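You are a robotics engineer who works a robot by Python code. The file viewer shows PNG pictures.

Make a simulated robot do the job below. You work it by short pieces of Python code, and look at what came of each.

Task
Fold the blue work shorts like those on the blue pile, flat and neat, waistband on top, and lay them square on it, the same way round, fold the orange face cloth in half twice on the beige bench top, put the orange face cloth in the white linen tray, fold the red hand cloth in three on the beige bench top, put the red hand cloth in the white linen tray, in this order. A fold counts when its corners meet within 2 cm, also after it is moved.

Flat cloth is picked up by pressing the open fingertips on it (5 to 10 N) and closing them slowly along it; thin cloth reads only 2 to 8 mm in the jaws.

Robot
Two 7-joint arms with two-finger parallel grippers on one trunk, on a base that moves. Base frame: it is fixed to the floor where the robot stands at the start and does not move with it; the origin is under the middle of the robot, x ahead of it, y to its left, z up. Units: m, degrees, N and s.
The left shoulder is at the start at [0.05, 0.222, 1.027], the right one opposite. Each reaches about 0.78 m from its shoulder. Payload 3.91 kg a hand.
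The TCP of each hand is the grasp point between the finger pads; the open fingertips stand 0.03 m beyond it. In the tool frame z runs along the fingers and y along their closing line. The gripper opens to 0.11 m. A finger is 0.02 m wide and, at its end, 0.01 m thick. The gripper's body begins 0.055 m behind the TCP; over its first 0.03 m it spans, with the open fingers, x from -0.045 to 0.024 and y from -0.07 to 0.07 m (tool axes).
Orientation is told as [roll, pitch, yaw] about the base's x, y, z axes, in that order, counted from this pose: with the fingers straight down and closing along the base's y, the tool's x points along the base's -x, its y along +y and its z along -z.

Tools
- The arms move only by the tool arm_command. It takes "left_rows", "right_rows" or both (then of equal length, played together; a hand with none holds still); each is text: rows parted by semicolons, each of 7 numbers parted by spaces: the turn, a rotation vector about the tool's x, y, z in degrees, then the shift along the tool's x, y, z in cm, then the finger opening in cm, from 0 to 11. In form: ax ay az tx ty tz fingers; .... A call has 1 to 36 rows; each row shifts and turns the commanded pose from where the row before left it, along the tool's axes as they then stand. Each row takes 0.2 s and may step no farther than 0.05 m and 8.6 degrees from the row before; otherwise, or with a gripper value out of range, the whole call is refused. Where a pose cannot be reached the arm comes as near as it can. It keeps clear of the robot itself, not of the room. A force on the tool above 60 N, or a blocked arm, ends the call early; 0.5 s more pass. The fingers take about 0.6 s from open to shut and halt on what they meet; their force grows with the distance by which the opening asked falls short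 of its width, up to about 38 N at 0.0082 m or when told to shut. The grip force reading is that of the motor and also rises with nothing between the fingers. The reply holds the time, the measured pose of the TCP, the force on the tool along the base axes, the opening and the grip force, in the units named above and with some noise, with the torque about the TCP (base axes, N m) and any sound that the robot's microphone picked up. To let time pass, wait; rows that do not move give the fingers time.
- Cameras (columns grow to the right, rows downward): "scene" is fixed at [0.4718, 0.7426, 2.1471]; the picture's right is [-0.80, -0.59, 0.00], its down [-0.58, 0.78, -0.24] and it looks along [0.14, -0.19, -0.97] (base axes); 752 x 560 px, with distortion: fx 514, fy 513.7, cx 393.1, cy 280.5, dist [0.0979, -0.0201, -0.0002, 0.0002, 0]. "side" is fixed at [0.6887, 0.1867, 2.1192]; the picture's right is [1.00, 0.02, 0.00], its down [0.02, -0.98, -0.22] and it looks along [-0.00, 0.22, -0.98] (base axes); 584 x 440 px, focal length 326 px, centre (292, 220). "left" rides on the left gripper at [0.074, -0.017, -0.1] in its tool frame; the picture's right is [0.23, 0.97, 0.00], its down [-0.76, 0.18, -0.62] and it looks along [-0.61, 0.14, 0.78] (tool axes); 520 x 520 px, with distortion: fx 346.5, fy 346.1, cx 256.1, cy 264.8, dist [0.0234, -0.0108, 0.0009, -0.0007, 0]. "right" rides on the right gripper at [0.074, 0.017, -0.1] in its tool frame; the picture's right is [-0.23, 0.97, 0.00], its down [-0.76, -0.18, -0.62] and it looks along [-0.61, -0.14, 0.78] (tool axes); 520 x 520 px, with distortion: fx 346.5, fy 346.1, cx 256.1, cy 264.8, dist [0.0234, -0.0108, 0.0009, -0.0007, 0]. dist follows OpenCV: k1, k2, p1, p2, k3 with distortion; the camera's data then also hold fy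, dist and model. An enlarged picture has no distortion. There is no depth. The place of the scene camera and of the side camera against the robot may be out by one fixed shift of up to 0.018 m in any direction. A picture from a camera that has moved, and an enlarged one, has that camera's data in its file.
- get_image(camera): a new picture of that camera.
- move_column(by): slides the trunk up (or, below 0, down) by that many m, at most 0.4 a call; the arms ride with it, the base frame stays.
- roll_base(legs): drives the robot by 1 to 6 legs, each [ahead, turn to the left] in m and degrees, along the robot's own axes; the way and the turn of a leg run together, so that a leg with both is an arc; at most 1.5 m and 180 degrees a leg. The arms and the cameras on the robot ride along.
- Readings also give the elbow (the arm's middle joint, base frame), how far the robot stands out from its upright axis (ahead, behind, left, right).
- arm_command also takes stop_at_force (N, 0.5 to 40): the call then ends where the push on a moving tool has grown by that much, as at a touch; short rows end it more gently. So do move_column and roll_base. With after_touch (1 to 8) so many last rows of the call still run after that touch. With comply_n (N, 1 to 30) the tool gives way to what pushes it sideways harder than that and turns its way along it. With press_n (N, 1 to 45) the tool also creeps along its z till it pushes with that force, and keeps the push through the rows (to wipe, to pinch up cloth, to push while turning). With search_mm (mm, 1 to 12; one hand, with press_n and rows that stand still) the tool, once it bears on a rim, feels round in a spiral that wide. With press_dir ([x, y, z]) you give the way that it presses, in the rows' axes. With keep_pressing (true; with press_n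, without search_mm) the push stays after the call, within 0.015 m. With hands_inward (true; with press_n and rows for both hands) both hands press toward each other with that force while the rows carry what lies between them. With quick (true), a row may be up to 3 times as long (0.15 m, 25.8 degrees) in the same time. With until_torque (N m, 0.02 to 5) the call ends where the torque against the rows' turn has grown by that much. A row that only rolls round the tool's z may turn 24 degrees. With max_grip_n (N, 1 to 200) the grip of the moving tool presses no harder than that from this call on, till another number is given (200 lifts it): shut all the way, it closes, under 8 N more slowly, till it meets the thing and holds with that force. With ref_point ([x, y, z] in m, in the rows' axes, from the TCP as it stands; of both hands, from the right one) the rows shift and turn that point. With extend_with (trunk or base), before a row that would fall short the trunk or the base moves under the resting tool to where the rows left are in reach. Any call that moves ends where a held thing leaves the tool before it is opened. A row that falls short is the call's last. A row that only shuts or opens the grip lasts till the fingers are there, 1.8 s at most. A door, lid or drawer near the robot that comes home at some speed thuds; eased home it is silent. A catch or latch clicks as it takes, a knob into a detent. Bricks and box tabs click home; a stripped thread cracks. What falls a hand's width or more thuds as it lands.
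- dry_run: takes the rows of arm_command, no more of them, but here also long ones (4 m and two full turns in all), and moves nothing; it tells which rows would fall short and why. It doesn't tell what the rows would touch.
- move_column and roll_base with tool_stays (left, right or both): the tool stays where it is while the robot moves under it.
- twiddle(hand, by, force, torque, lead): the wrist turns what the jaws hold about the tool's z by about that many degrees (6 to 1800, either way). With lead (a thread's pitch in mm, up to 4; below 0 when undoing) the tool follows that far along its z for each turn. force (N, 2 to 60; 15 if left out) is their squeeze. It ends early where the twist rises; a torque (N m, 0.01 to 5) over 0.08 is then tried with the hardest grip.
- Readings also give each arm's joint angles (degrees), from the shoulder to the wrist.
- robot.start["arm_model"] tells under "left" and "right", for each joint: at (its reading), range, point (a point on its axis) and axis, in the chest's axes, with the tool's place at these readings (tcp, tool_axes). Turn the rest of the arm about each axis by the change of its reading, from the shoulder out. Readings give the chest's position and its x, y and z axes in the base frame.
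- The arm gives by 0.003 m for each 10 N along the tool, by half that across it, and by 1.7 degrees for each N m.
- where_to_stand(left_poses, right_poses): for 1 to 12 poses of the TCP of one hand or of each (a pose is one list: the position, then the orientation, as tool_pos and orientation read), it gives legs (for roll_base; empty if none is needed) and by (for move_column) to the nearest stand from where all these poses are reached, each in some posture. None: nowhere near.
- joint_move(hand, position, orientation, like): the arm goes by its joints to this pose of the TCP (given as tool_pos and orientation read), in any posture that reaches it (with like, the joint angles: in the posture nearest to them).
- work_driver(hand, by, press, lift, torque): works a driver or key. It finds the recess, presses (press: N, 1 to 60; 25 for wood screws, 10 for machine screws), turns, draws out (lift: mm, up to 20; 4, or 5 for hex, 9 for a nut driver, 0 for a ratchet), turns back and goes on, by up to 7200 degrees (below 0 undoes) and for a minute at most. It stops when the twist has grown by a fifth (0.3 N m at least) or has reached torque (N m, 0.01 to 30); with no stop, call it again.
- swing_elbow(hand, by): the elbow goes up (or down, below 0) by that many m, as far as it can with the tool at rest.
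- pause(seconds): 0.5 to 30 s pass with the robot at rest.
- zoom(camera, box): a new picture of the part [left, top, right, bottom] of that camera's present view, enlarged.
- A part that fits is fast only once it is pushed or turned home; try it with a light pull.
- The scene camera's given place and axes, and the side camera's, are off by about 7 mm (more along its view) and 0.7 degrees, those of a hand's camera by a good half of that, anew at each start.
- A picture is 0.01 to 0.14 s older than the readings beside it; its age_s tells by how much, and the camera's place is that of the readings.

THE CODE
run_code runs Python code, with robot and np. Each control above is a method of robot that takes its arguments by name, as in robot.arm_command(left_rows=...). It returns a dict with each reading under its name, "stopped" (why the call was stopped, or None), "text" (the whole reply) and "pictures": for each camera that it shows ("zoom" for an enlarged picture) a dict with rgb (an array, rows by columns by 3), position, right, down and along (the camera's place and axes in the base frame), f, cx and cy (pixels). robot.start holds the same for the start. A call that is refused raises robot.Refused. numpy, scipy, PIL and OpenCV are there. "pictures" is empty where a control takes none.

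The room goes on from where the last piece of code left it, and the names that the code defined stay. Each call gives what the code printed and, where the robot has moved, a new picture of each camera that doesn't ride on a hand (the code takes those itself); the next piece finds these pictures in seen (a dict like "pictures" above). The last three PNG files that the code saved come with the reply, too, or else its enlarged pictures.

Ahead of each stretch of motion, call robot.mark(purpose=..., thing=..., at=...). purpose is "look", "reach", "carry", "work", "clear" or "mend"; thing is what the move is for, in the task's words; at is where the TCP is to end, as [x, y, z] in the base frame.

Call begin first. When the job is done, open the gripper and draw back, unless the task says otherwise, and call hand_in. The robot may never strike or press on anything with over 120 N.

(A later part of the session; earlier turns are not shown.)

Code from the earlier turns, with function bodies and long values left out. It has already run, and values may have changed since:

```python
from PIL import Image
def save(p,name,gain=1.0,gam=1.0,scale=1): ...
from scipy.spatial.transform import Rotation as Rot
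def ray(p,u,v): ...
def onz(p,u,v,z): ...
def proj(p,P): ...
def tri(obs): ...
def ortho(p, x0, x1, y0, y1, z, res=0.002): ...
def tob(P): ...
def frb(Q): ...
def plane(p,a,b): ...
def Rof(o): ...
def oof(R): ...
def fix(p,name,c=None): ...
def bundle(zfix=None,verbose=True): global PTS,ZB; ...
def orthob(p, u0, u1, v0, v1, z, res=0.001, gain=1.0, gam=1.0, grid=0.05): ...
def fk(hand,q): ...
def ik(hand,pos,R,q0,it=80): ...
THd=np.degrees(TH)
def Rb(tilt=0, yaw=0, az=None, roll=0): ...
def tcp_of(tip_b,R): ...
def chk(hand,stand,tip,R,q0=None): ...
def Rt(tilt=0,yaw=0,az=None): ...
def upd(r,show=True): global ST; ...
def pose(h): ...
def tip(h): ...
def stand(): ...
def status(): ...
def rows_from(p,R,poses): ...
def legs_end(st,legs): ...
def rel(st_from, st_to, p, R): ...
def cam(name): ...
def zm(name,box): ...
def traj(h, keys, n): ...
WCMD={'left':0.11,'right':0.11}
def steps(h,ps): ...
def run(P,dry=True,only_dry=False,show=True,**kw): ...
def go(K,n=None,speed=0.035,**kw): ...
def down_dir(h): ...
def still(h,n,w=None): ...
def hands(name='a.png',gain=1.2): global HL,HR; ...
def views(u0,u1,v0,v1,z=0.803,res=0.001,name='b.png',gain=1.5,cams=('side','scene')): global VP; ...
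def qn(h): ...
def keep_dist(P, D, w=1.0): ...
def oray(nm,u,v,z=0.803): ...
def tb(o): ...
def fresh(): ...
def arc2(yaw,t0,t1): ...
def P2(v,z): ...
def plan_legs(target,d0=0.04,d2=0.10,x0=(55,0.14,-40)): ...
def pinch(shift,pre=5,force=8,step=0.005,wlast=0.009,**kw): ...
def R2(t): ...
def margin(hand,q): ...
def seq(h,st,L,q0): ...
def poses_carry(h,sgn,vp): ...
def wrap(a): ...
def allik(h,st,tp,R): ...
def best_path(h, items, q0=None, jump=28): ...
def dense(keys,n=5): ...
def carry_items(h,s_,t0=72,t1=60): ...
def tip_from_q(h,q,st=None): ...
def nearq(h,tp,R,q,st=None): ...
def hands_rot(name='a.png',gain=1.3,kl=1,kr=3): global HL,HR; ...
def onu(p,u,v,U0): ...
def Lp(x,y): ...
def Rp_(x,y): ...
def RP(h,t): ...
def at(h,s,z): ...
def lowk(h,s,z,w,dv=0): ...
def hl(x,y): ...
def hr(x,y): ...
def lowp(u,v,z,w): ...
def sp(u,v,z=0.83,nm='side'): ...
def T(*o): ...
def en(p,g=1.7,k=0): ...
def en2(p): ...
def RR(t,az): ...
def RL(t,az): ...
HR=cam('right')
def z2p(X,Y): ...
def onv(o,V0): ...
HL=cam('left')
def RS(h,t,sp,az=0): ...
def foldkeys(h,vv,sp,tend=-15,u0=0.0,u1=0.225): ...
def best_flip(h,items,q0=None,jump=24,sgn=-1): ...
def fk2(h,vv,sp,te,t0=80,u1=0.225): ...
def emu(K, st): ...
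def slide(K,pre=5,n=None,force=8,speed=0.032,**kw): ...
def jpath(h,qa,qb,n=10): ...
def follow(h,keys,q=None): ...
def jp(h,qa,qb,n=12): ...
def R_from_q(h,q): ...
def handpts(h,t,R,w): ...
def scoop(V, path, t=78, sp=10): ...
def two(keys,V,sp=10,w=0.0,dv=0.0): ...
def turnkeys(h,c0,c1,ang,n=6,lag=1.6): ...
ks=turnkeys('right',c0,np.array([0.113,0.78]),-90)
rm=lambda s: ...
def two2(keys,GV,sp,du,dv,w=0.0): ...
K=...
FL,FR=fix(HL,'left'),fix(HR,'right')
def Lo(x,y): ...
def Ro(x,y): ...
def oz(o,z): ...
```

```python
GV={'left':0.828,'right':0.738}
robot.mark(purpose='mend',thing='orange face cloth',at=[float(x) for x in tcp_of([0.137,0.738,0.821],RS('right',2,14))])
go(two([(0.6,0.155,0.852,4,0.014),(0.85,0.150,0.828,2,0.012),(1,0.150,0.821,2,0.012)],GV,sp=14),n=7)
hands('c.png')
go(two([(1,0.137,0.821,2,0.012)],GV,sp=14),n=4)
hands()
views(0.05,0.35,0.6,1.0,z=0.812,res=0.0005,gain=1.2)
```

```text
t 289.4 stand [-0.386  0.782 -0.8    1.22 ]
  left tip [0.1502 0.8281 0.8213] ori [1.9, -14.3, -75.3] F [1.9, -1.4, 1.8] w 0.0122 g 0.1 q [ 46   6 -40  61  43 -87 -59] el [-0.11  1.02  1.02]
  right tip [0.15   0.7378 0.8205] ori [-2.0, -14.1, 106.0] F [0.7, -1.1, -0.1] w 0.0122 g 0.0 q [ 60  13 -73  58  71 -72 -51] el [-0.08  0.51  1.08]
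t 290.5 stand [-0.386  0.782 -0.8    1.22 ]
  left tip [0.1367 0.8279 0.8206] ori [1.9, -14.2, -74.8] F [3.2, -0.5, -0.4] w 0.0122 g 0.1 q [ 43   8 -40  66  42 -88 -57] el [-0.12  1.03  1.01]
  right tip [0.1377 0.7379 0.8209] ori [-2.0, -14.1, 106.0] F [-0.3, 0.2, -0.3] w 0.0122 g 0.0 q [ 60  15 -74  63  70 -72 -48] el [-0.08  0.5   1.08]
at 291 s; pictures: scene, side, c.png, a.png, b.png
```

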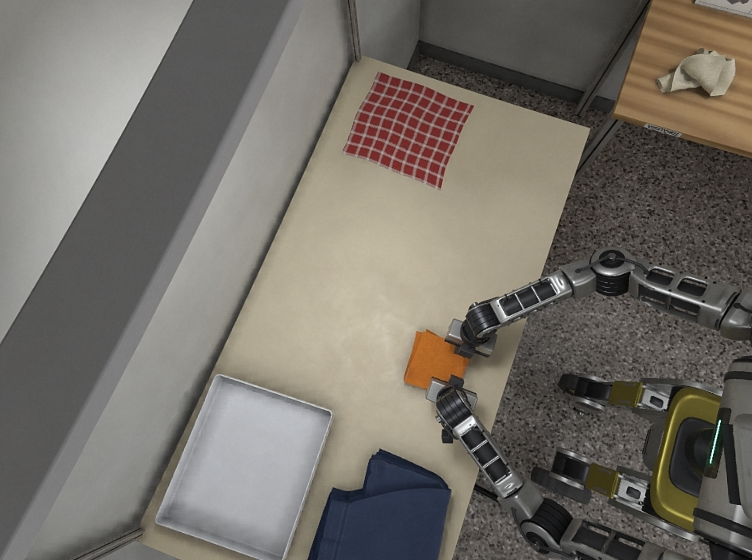

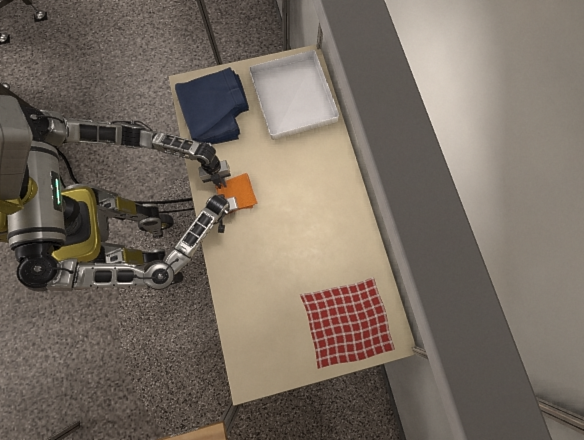

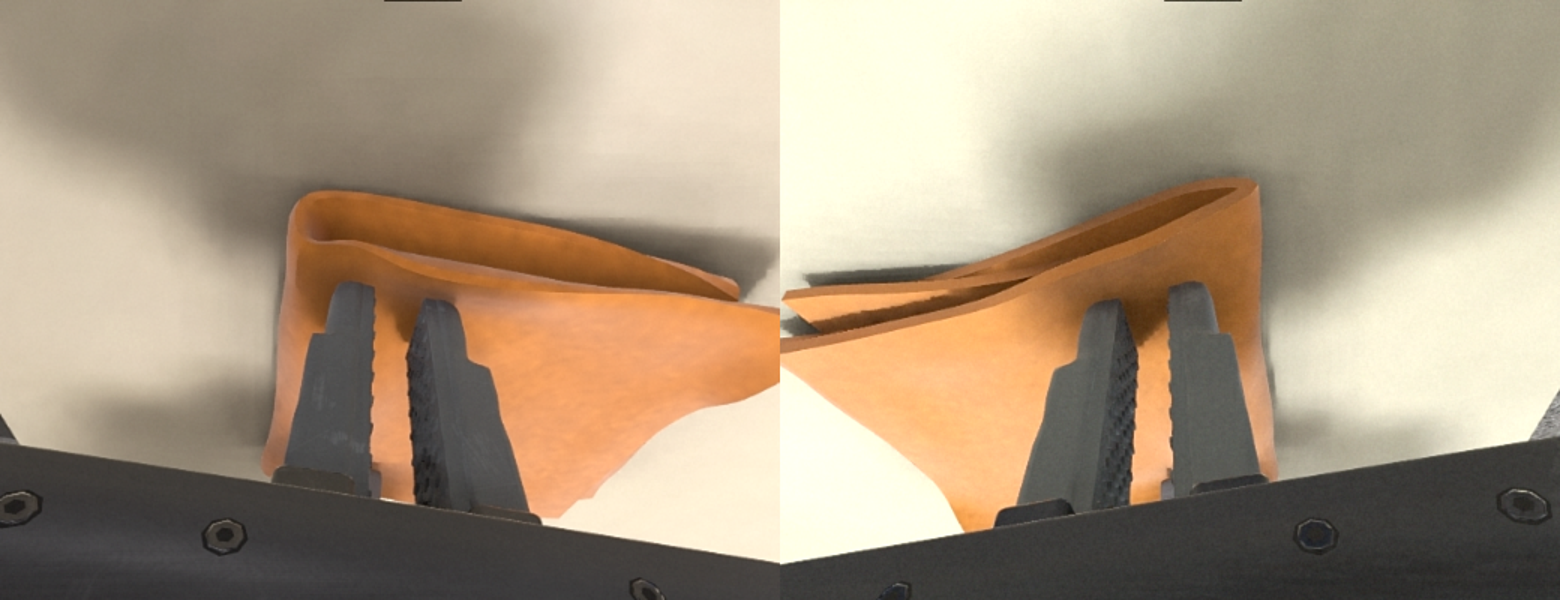

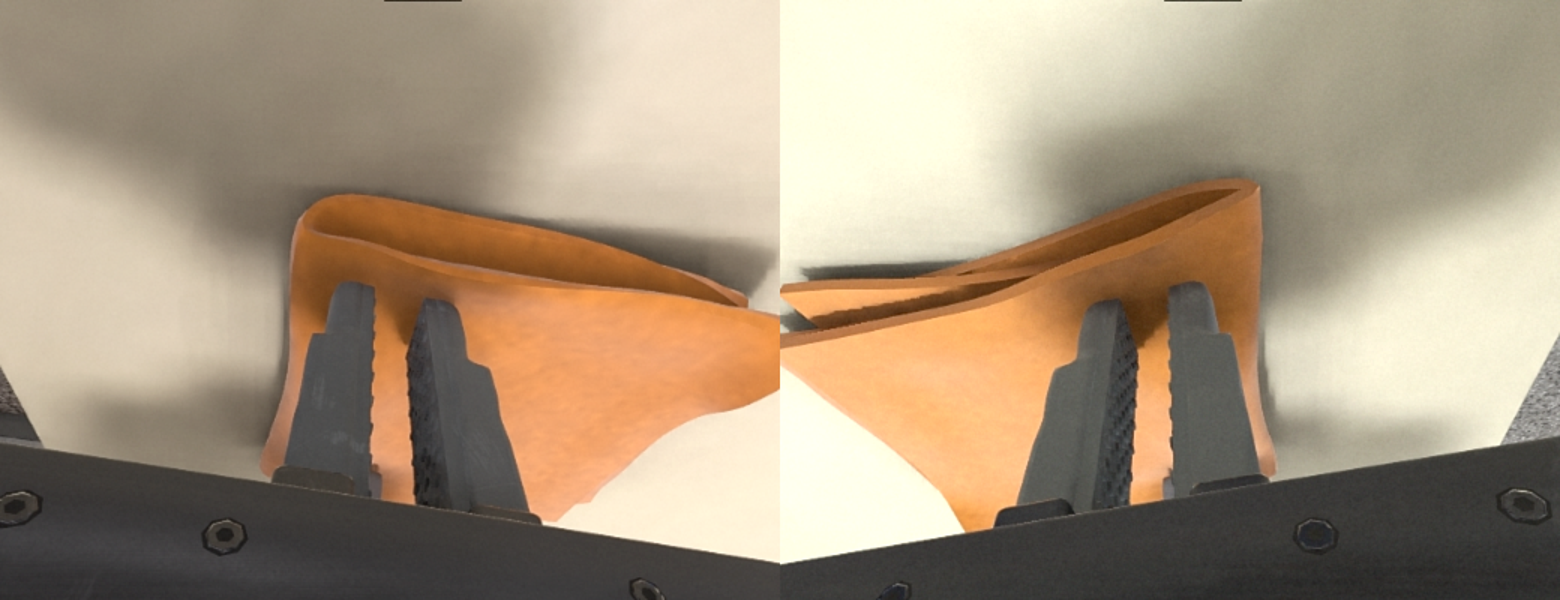

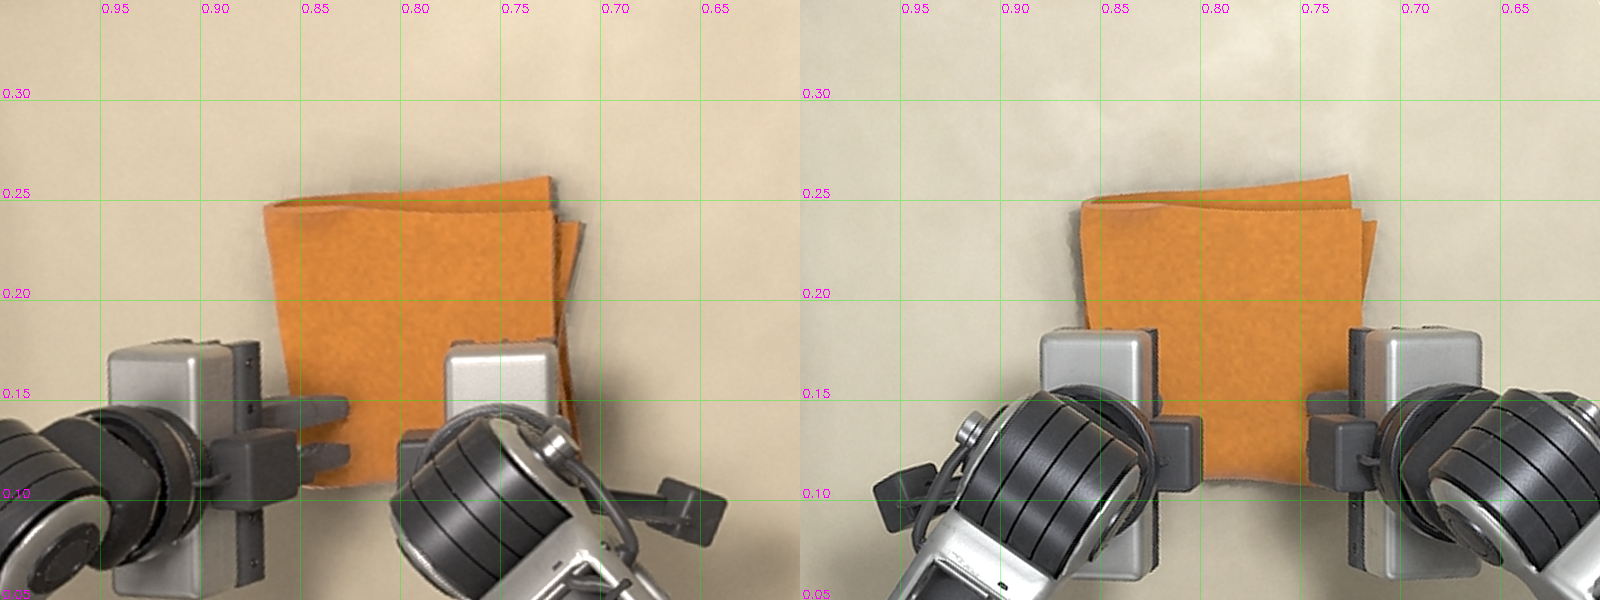

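```python
K={'left':[(0.2,[0.142,0.828,0.845],RS('left',2,14),0.025),(0.55,[0.183,0.825,0.845],RS('left',0,14),0.05),(0.85,[0.185,0.825,0.826],RS('left',0,14),0.05),(1,[0.185,0.825,0.825],RS('left',0,14),0.05)],
   'right':[(0.16,[0.135,0.733,0.85],RS('right',6,14),0.02),(0.4,[0.08,0.69,0.885],RS('right',38,14),0.05),(0.66,[0.005,0.67,0.875],RS('right',68,14),0.07),(0.83,[-0.012,0.668,0.835],RS('right',76,14),0.07),(1,[-0.012,0.67,0.801],RS('right',78,14),0.07)]}
robot.mark(purpose='mend',thing='orange face cloth',at=[float(x) for x in tcp_of([0.185,0.825,0.815],RS('left',0,14))])
go(K,n=16)
def turnkeys2(h,c0,c1,ang,sp0,sp1,n=10,lag=2.0):
    t0=tip(h);o=t0[:2]-c0;ks=[]
    for i in range(1,n+1):
        s=i/n;a=ang*min(1,s*1.08);Rz=Rot.from_euler('z',a,degrees=True).as_matrix()
        ks.append((s,np.r_[c0+(c1-c0)*s**lag+Rz[:2,:2]@o,t0[2]],Rz@RS(h,0,sp0+(sp1-sp0)*s),WCMD[h]))
    return ks
ks=turnkeys2('left',np.array([0.175,0.788]),np.array([0.066,0.78]),175.2,14,2);print([k[1].round(3) for k in ks])
run({'left':still('left',5)+traj('left',ks,31)},only_dry=True)
views(0.05,0.35,0.6,1.0,z=0.812,res=0.0005,gain=1.2)
```

```text
Traceback (most recent call last):
  File "code120", line 4, in <module>
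    go(K,n=16)
    ~~^^^^^^^^
  File "code17", line 33, in go
    return run({h:traj(h,k,n) for h,k in K.items()},**kw)
  File "code17", line 25, in run
    r=robot.arm_command(**rows,**kw)
Refused: row 5 steps farther than a row can; nothing moved
at 291 s; pictures: scene, side
```

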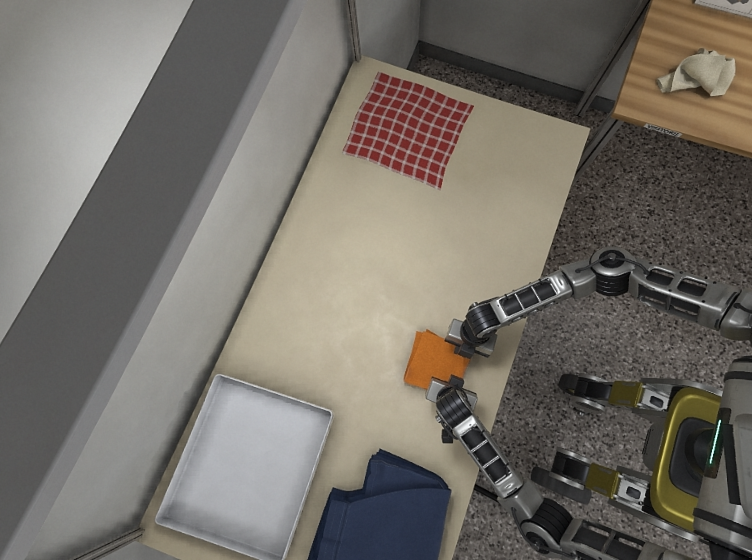

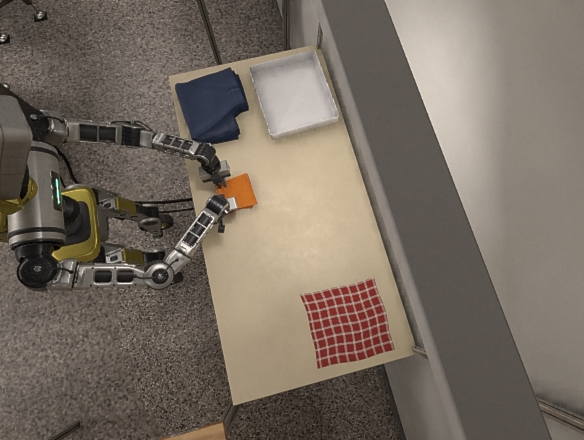

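```python
GV={'left':0.828,'right':0.738}
robot.mark(purpose='mend',thing='orange face cloth',at=[float(x) for x in tcp_of([0.123,0.738,0.8245],RS('right',2,14))])
go(two([(0.3,0.137,0.8245,2,0.012),(1,0.123,0.8245,2,0.012)],GV,sp=14),n=6)
hands()
views(0.05,0.35,0.6,1.0,z=0.812,res=0.0005,gain=1.2)
```

```text
t 292.2 stand [-0.385  0.782 -0.8    1.22 ]
  left tip [0.1233 0.8288 0.8241] ori [2.0, -13.8, -75.3] F [3.2, -1.2, -1.0] w 0.0122 g 0.0 q [ 41   9 -40  71  42 -90 -55] el [-0.13  1.04  1.01]
  right tip [0.1225 0.7379 0.8245] ori [-2.2, -13.6, 106.1] F [0.3, 1.0, 1.3] w 0.0122 g 0.2 q [ 59  18 -74  69  68 -73 -44] el [-0.09  0.48  1.08]
at 292 s; pictures: scene, side, a.png, b.png
```

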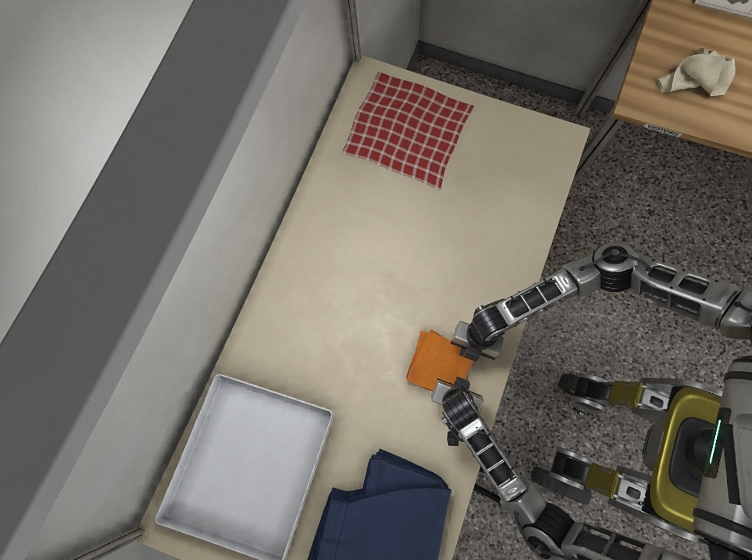

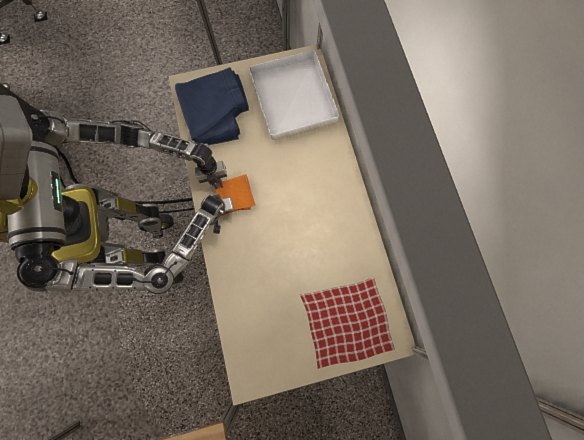

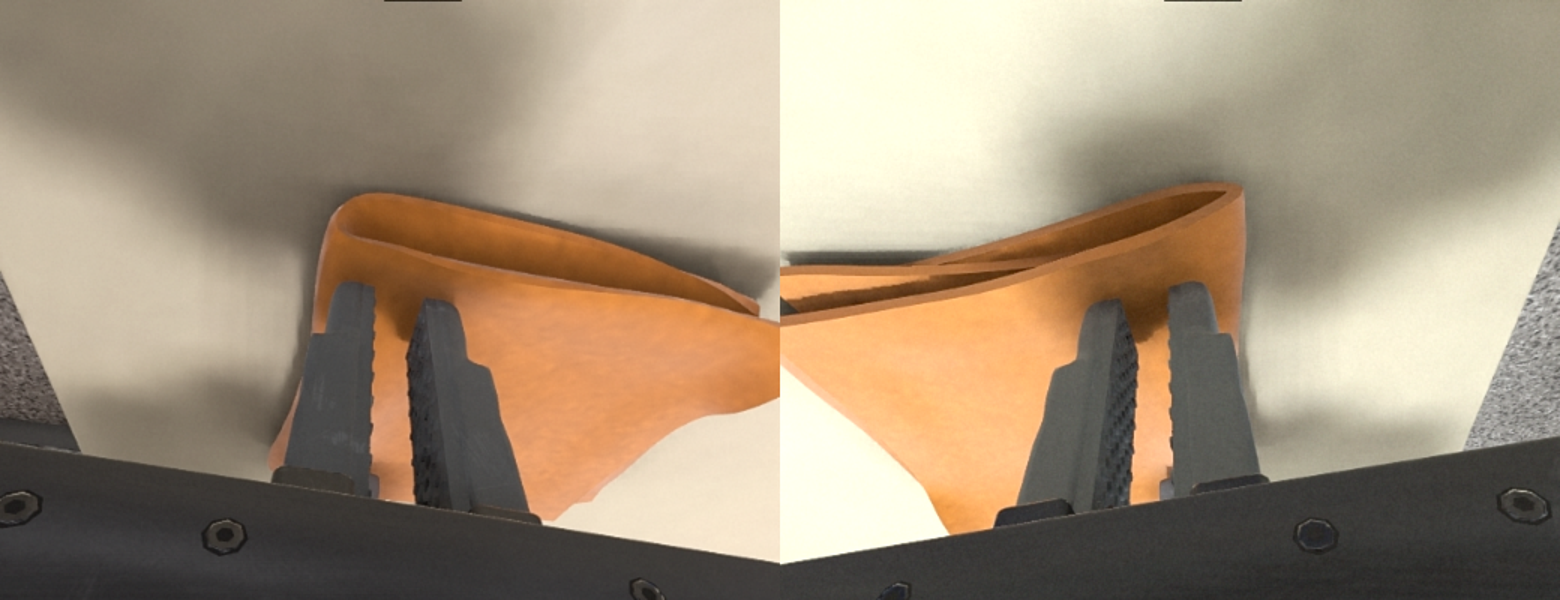

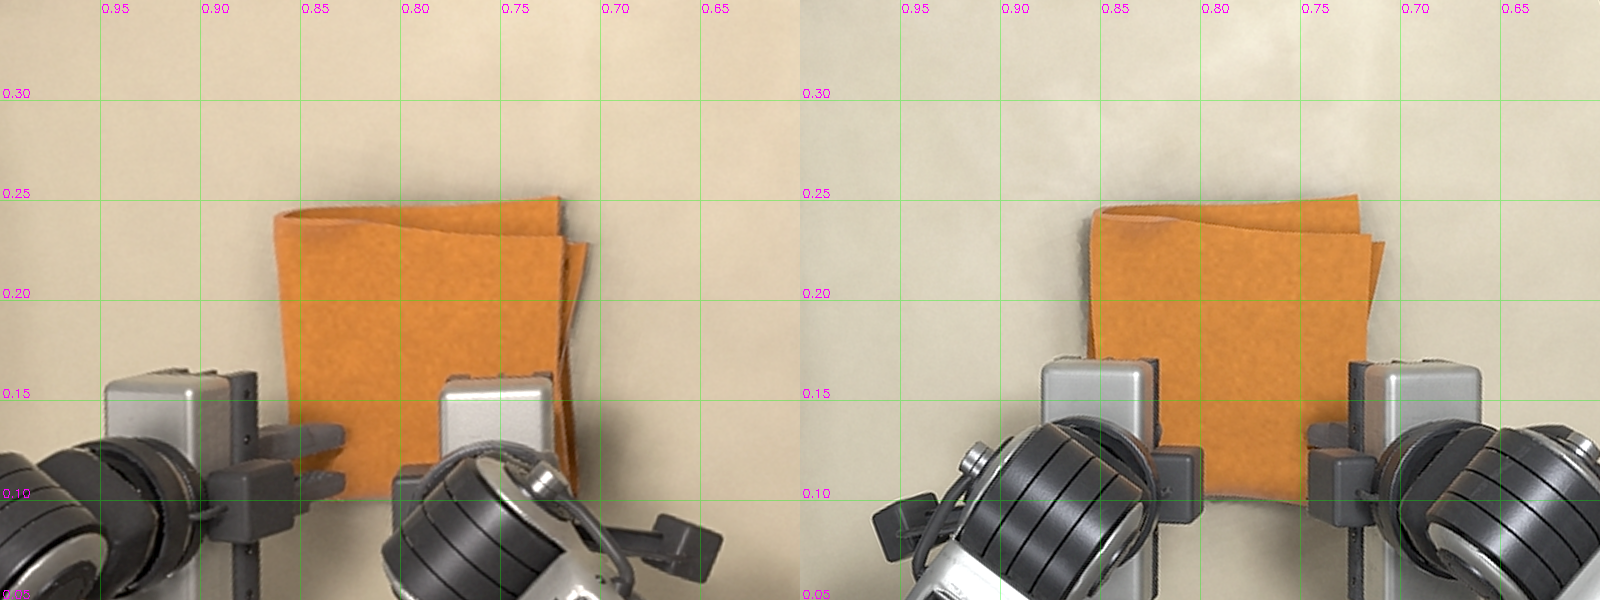

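```python
K={'left':[(0.2,[0.128,0.828,0.848],RS('left',2,14),0.025),(0.55,[0.176,0.822,0.847],RS('left',0,14),0.05),(0.85,[0.178,0.82,0.826],RS('left',0,14),0.05),(1,[0.178,0.82,0.825],RS('left',0,14),0.05)],
   'right':[(0.14,[0.121,0.733,0.852],RS('right',8,14),0.02),(0.4,[0.075,0.69,0.885],RS('right',38,14),0.05),(0.68,[0.005,0.67,0.875],RS('right',67,14),0.07),(0.84,[-0.012,0.668,0.835],RS('right',76,14),0.07),(1,[-0.012,0.67,0.801],RS('right',78,14),0.07)]}
robot.mark(purpose='mend',thing='orange face cloth',at=[float(x) for x in tcp_of([0.178,0.82,0.815],RS('left',0,14))])
go(K)
def turnkeys2(h,c0,c1,ang,sp0,sp1,n=10,lag=2.0):
    t0=tip(h);o=t0[:2]-c0;ks=[]
    for i in range(1,n+1):
        s=i/n;a=ang*min(1,s*1.04);Rz=Rot.from_euler('z',a,degrees=True).as_matrix()
        ks.append((s,np.r_[c0+(c1-c0)*s**lag+Rz[:2,:2]@o,t0[2]],Rz@RS(h,0,sp0+(sp1-sp0)*s),WCMD[h]))
    return ks
ks=turnkeys2('left',np.array([0.167,0.783]),np.array([0.066,0.78]),178,14,2);print([k[1].round(3) for k in ks])
run({'left':still('left',5)+traj('left',ks,31)},only_dry=True)
views(0.05,0.35,0.6,1.0,z=0.812,res=0.0005,gain=1.2);hands()
```

```text
t 296.1 stand [-0.386  0.782 -0.8    1.221]
  left tip [0.178  0.8191 0.825 ] ori [0.4, -13.8, -74.6] F [1.7, 1.0, 0.6] w 0.0504 g 0.1 q [ 53   1 -40  45  43 -84 -64] el [-0.09  0.99  1.06]
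  right tip [-0.012   0.6705  0.8006] ori [-78.4, -2.8, 119.1] F [0.5, -0.3, 0.5] w 0.0702 g 0.1 q [ 16  41 -89 102 -72 -62  28] el [-0.27  0.38  0.99]
[array([0.165, 0.821, 0.825]), array([0.15 , 0.818, 0.825]), array([0.134, 0.812, 0.825]), array([0.119, 0.803, 0.825]), array([0.105, 0.792, 0.825]), array([0.093, 0.779, 0.825]), array([0.083, 0.767, 0.825]), array([0.074, 0.756, 0.825]), array([0.066, 0.748, 0.825]), array([0.054, 0.744, 0.825])]
DRY: every row is in reach {'left': array([0.008, 7.689])}
at 296 s; pictures: scene, side, b.png, a.png
```

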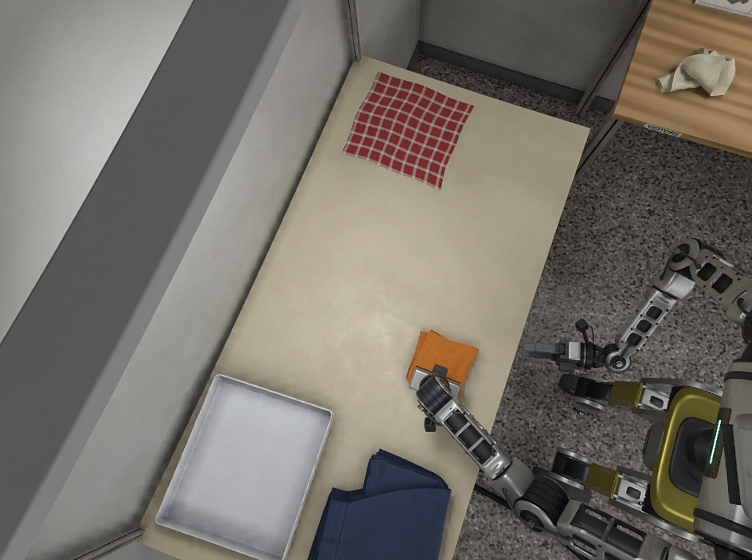

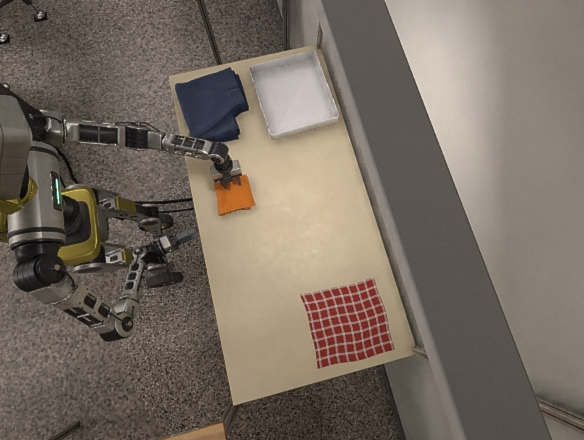

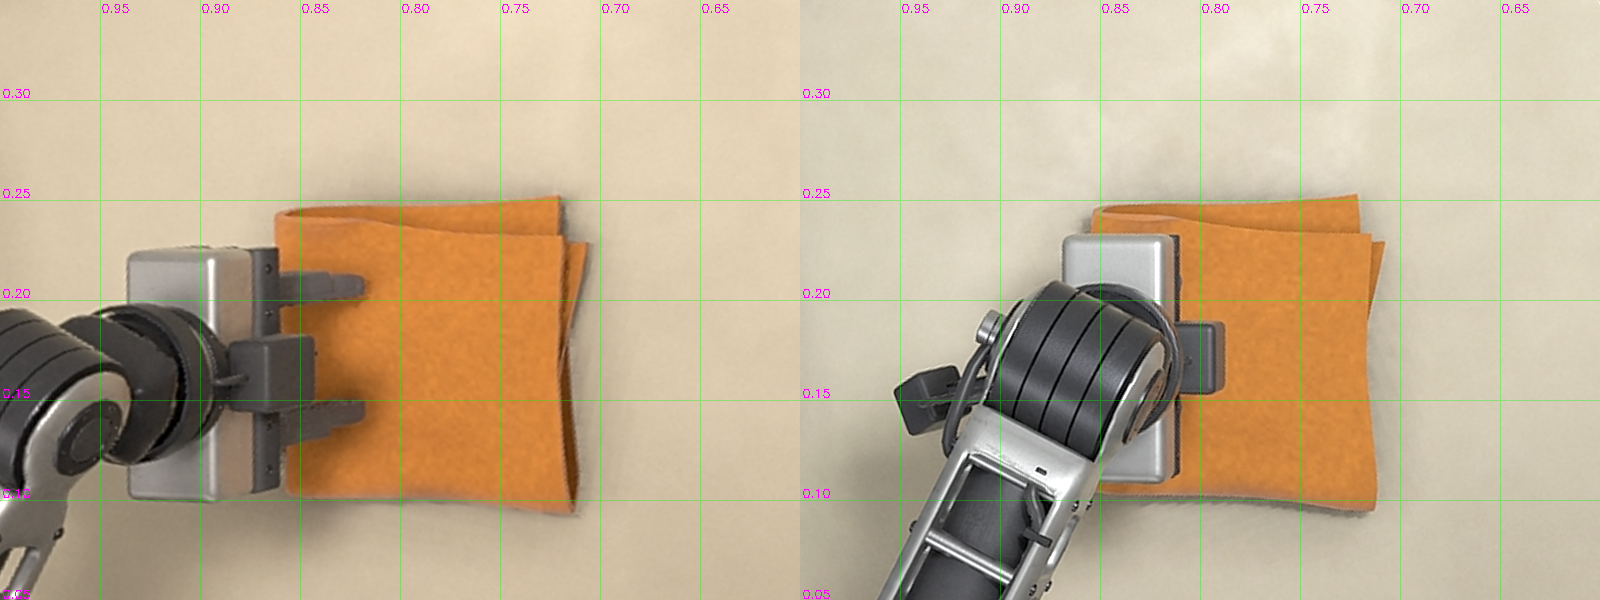

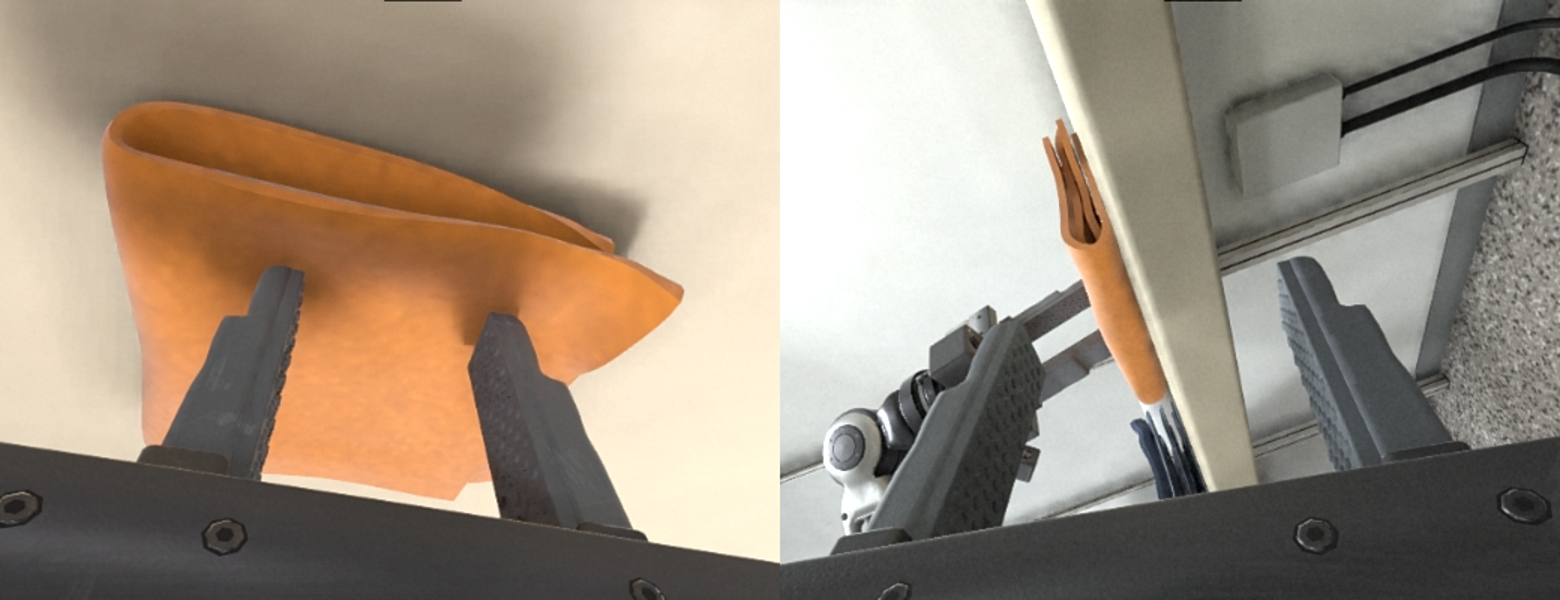

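```python
z5=zm('right',[140,60,260,180]);Image.fromarray(en(z5,1.1,3)).save('c.png')
robot.mark(purpose='mend',thing='orange face cloth',at=[float(x) for x in tcp_of(ks[-1][1],ks[-1][2])])
slide({'left':ks},pre=5,n=31)
hands()
views(-0.08,0.22,0.6,1.0,z=0.812,res=0.0005,gain=1.2)
```

```text
t 303.7 stand [-0.386  0.782 -0.8    1.221]
  left tip [0.0553 0.7435 0.8129] ori [-0.2, -1.7, 103.2] F [4.7, 2.3, 6.5] w 0.0501 g 0.0 q [  28  -23  -22   68  -10 -103  117] el [-0.19  0.88  0.99]
  right tip [-0.0122  0.6705  0.801 ] ori [-78.4, -2.8, 119.1] F [0.5, -0.8, 1.7] w 0.0702 g 0.1 q [ 16  42 -89 102 -71 -62  28] el [-0.27  0.38  1.  ]
at 304 s; pictures: scene, side, c.png, a.png, b.png
```

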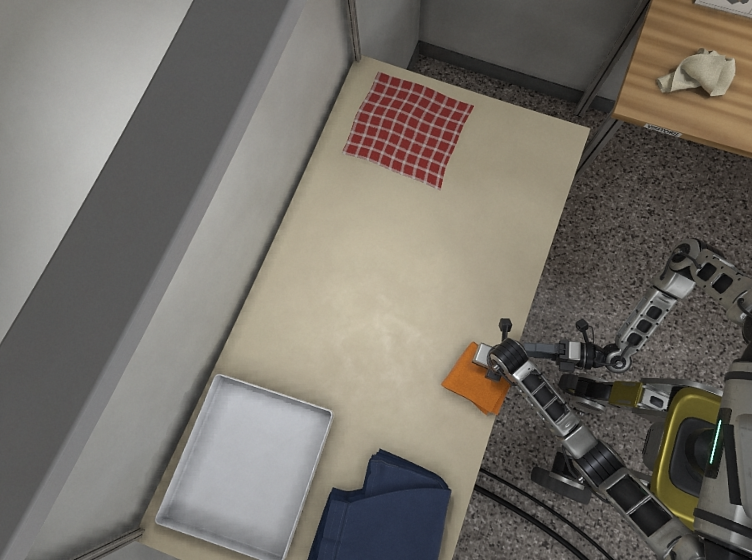

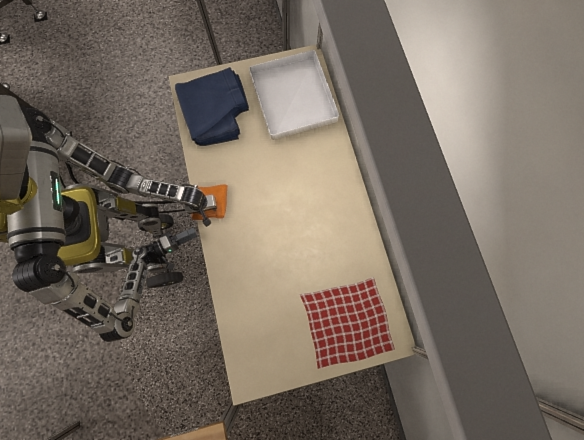

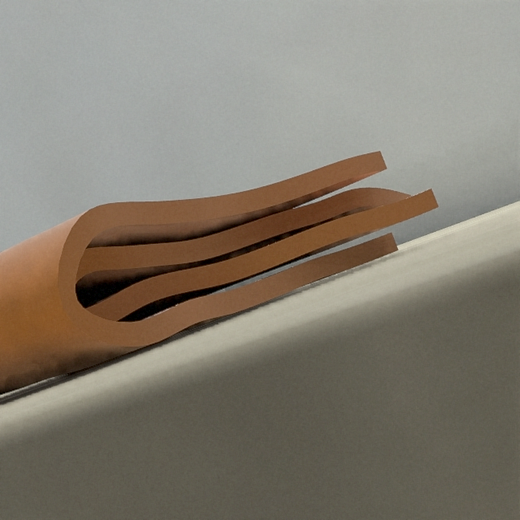

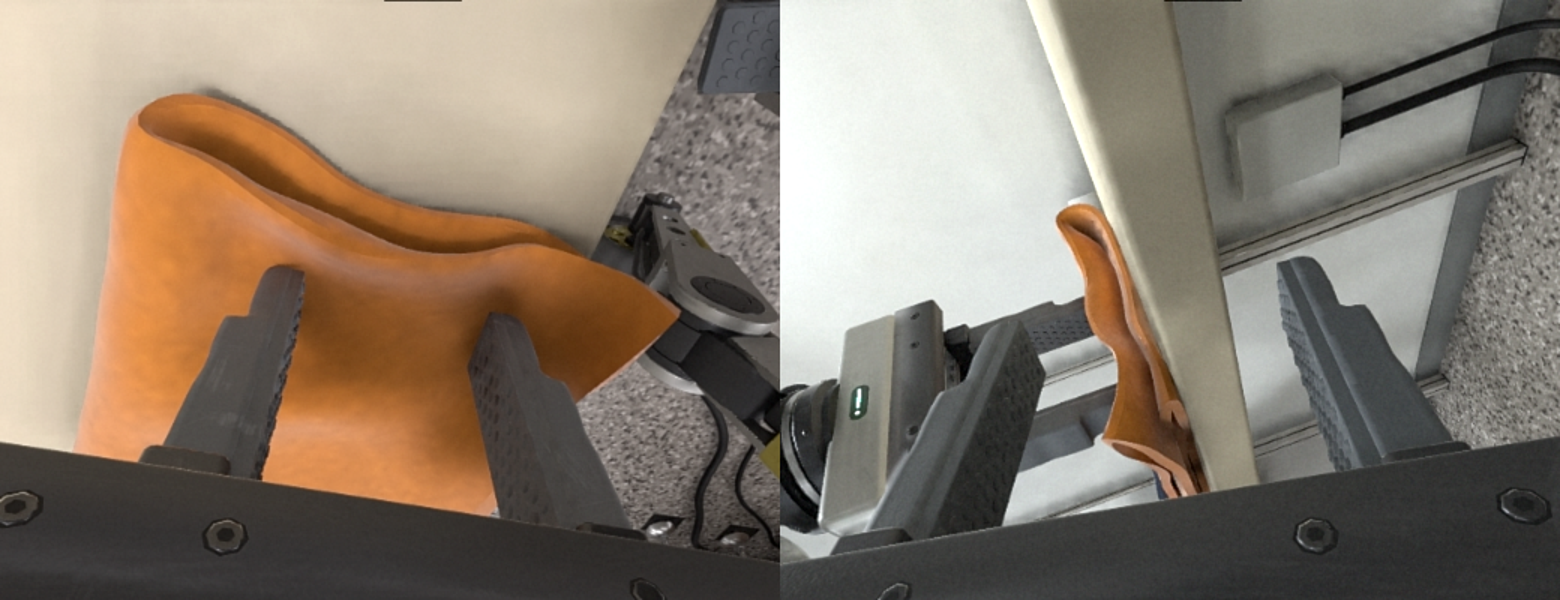

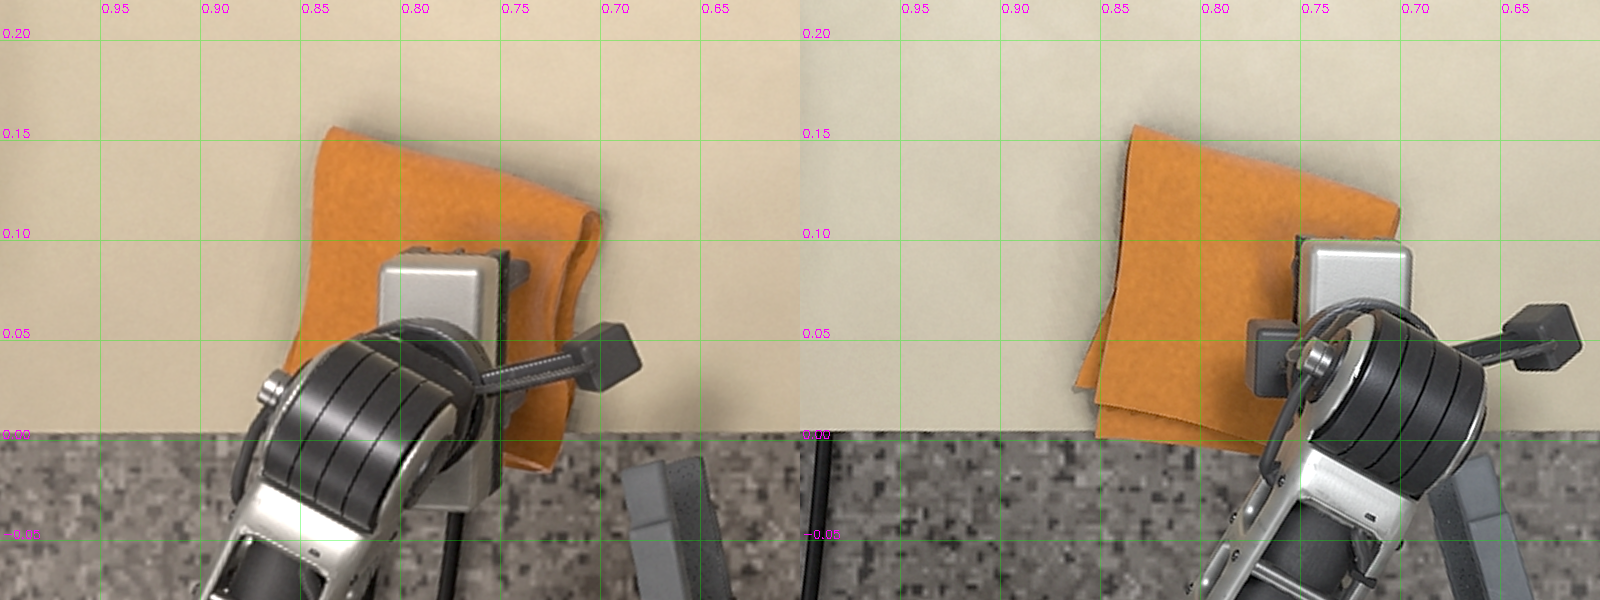

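```python
t0=tip('left');R0=pose('left')[1];Rz=Rot.from_euler('z',10,degrees=True).as_matrix();pv=np.array([0.004,0.725,t0[2]])
t1=pv+Rz@(t0-pv)+[-0.001,0.002,0]
go({'left':[(1,t1,Rz@R0,WCMD['left'])]},n=4)
hands()
views(-0.08,0.22,0.6,1.0,z=0.812,res=0.0005,gain=1.2)
```

```text
t 305.4 stand [-0.386  0.782 -0.8    1.221]
  left tip [0.0497 0.7524 0.8128] ori [-0.1, -1.7, 113.0] F [3.4, -1.8, 6.4] w 0.0501 g 0.1 q [  35   -8  -43   72   17 -104  143] el [-0.15  0.94  0.99]
  right tip [-0.0123  0.6705  0.8008] ori [-78.3, -2.9, 119.1] F [-0.5, -0.2, 2.7] w 0.0702 g 0.0 q [ 16  42 -89 102 -71 -62  28] el [-0.27  0.38  1.  ]
at 305 s; pictures: scene, side, a.png, b.png
```

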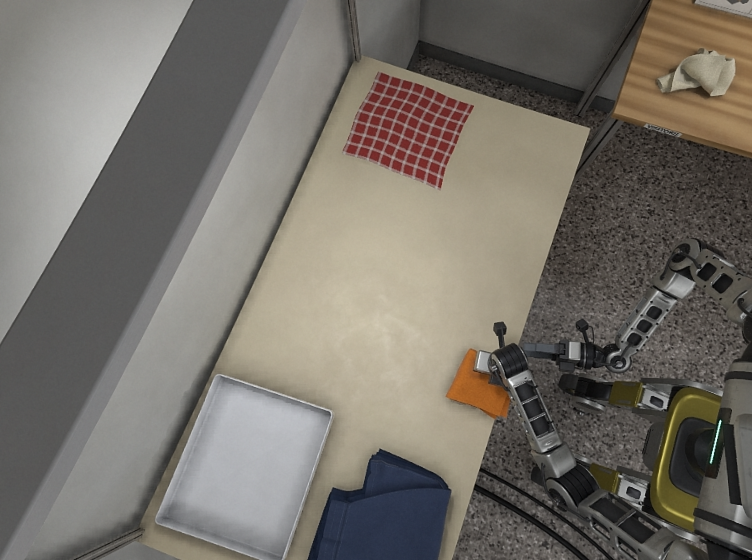

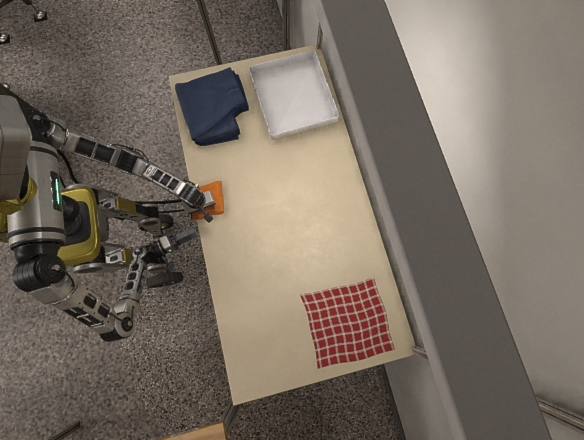

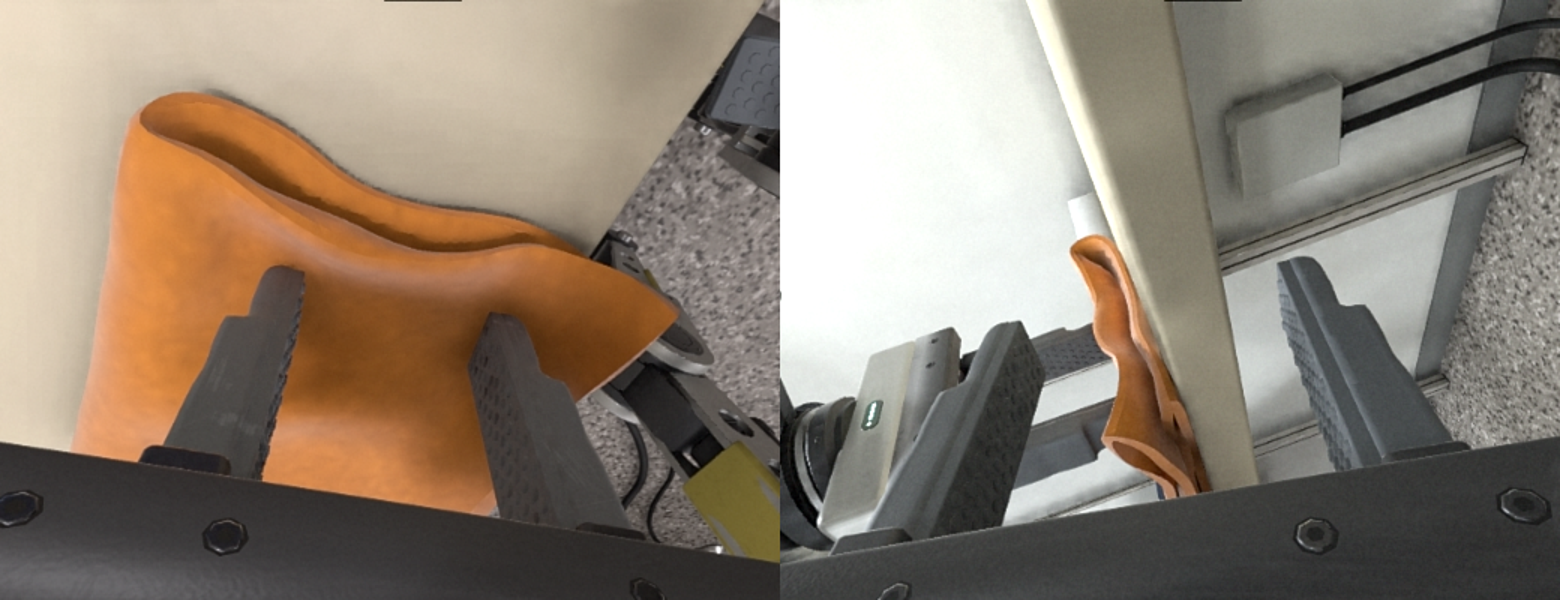

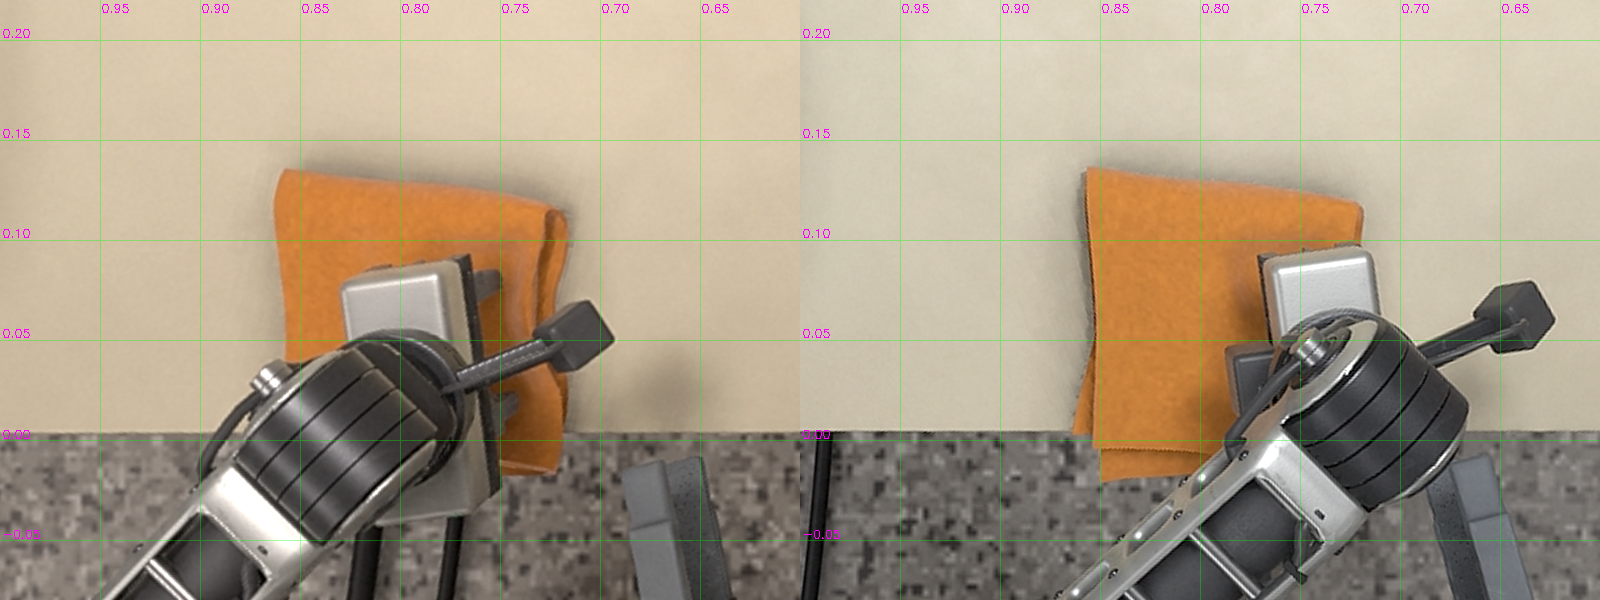

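```python
t0=tip('left');R0=pose('left')[1]
def RY(yaw,t,sp):
    R=Rt(sp,yaw,yaw+180);a=np.radians(THd);return Rot.from_rotvec(np.array([np.sin(a),-np.cos(a),0])*np.radians(t)).as_matrix()@R
K={'left':[(0.1,t0+[0,0,0.035],RY(270,0,2),0.05),(0.32,[0.05,0.80,0.88],RY(212,4,5),0.055),(0.55,[0.035,0.86,0.885],RY(150,22,9),0.06),(0.76,[-0.003,0.895,0.872],RY(103,55,13),0.065),(0.9,[-0.012,0.895,0.825],RS('left',75,15),0.065),(1,[-0.009,0.875,0.806],RS('left',78,16),0.062)]}
for n in range(24,37):
    P={h:traj(h,k,n) for h,k in K.items()};m=np.max([steps(h,P[h]) for h in P],axis=0)
    if m[0]<0.035 and m[1]<8.5: break
print(n,m)
for p,R,w in P['left'][2::3]:
    X=handpts('left',tob(p+0.03*R[:,2]),R,w)[:4];i=X[:,2].argmin();print(X[i].round(3),end=' ')
run(P,only_dry=True)
```

```text
36 [ 0.0132 10.1735]
[0.015 0.74  0.832] [0.014 0.746 0.851] [0.013 0.773 0.865] [0.019 0.815 0.876] [0.03  0.855 0.879] [0.021 0.814 0.876] [-0.002  0.849  0.864] [-0.023  0.883  0.845] [-0.026  0.898  0.823] [-0.022  0.904  0.788] [-0.019  0.898  0.773] [-0.015  0.885  0.765] DRY: every row is in reach {'left': array([ 0.013, 10.174])}
at 305 s; pictures: scene, side
```

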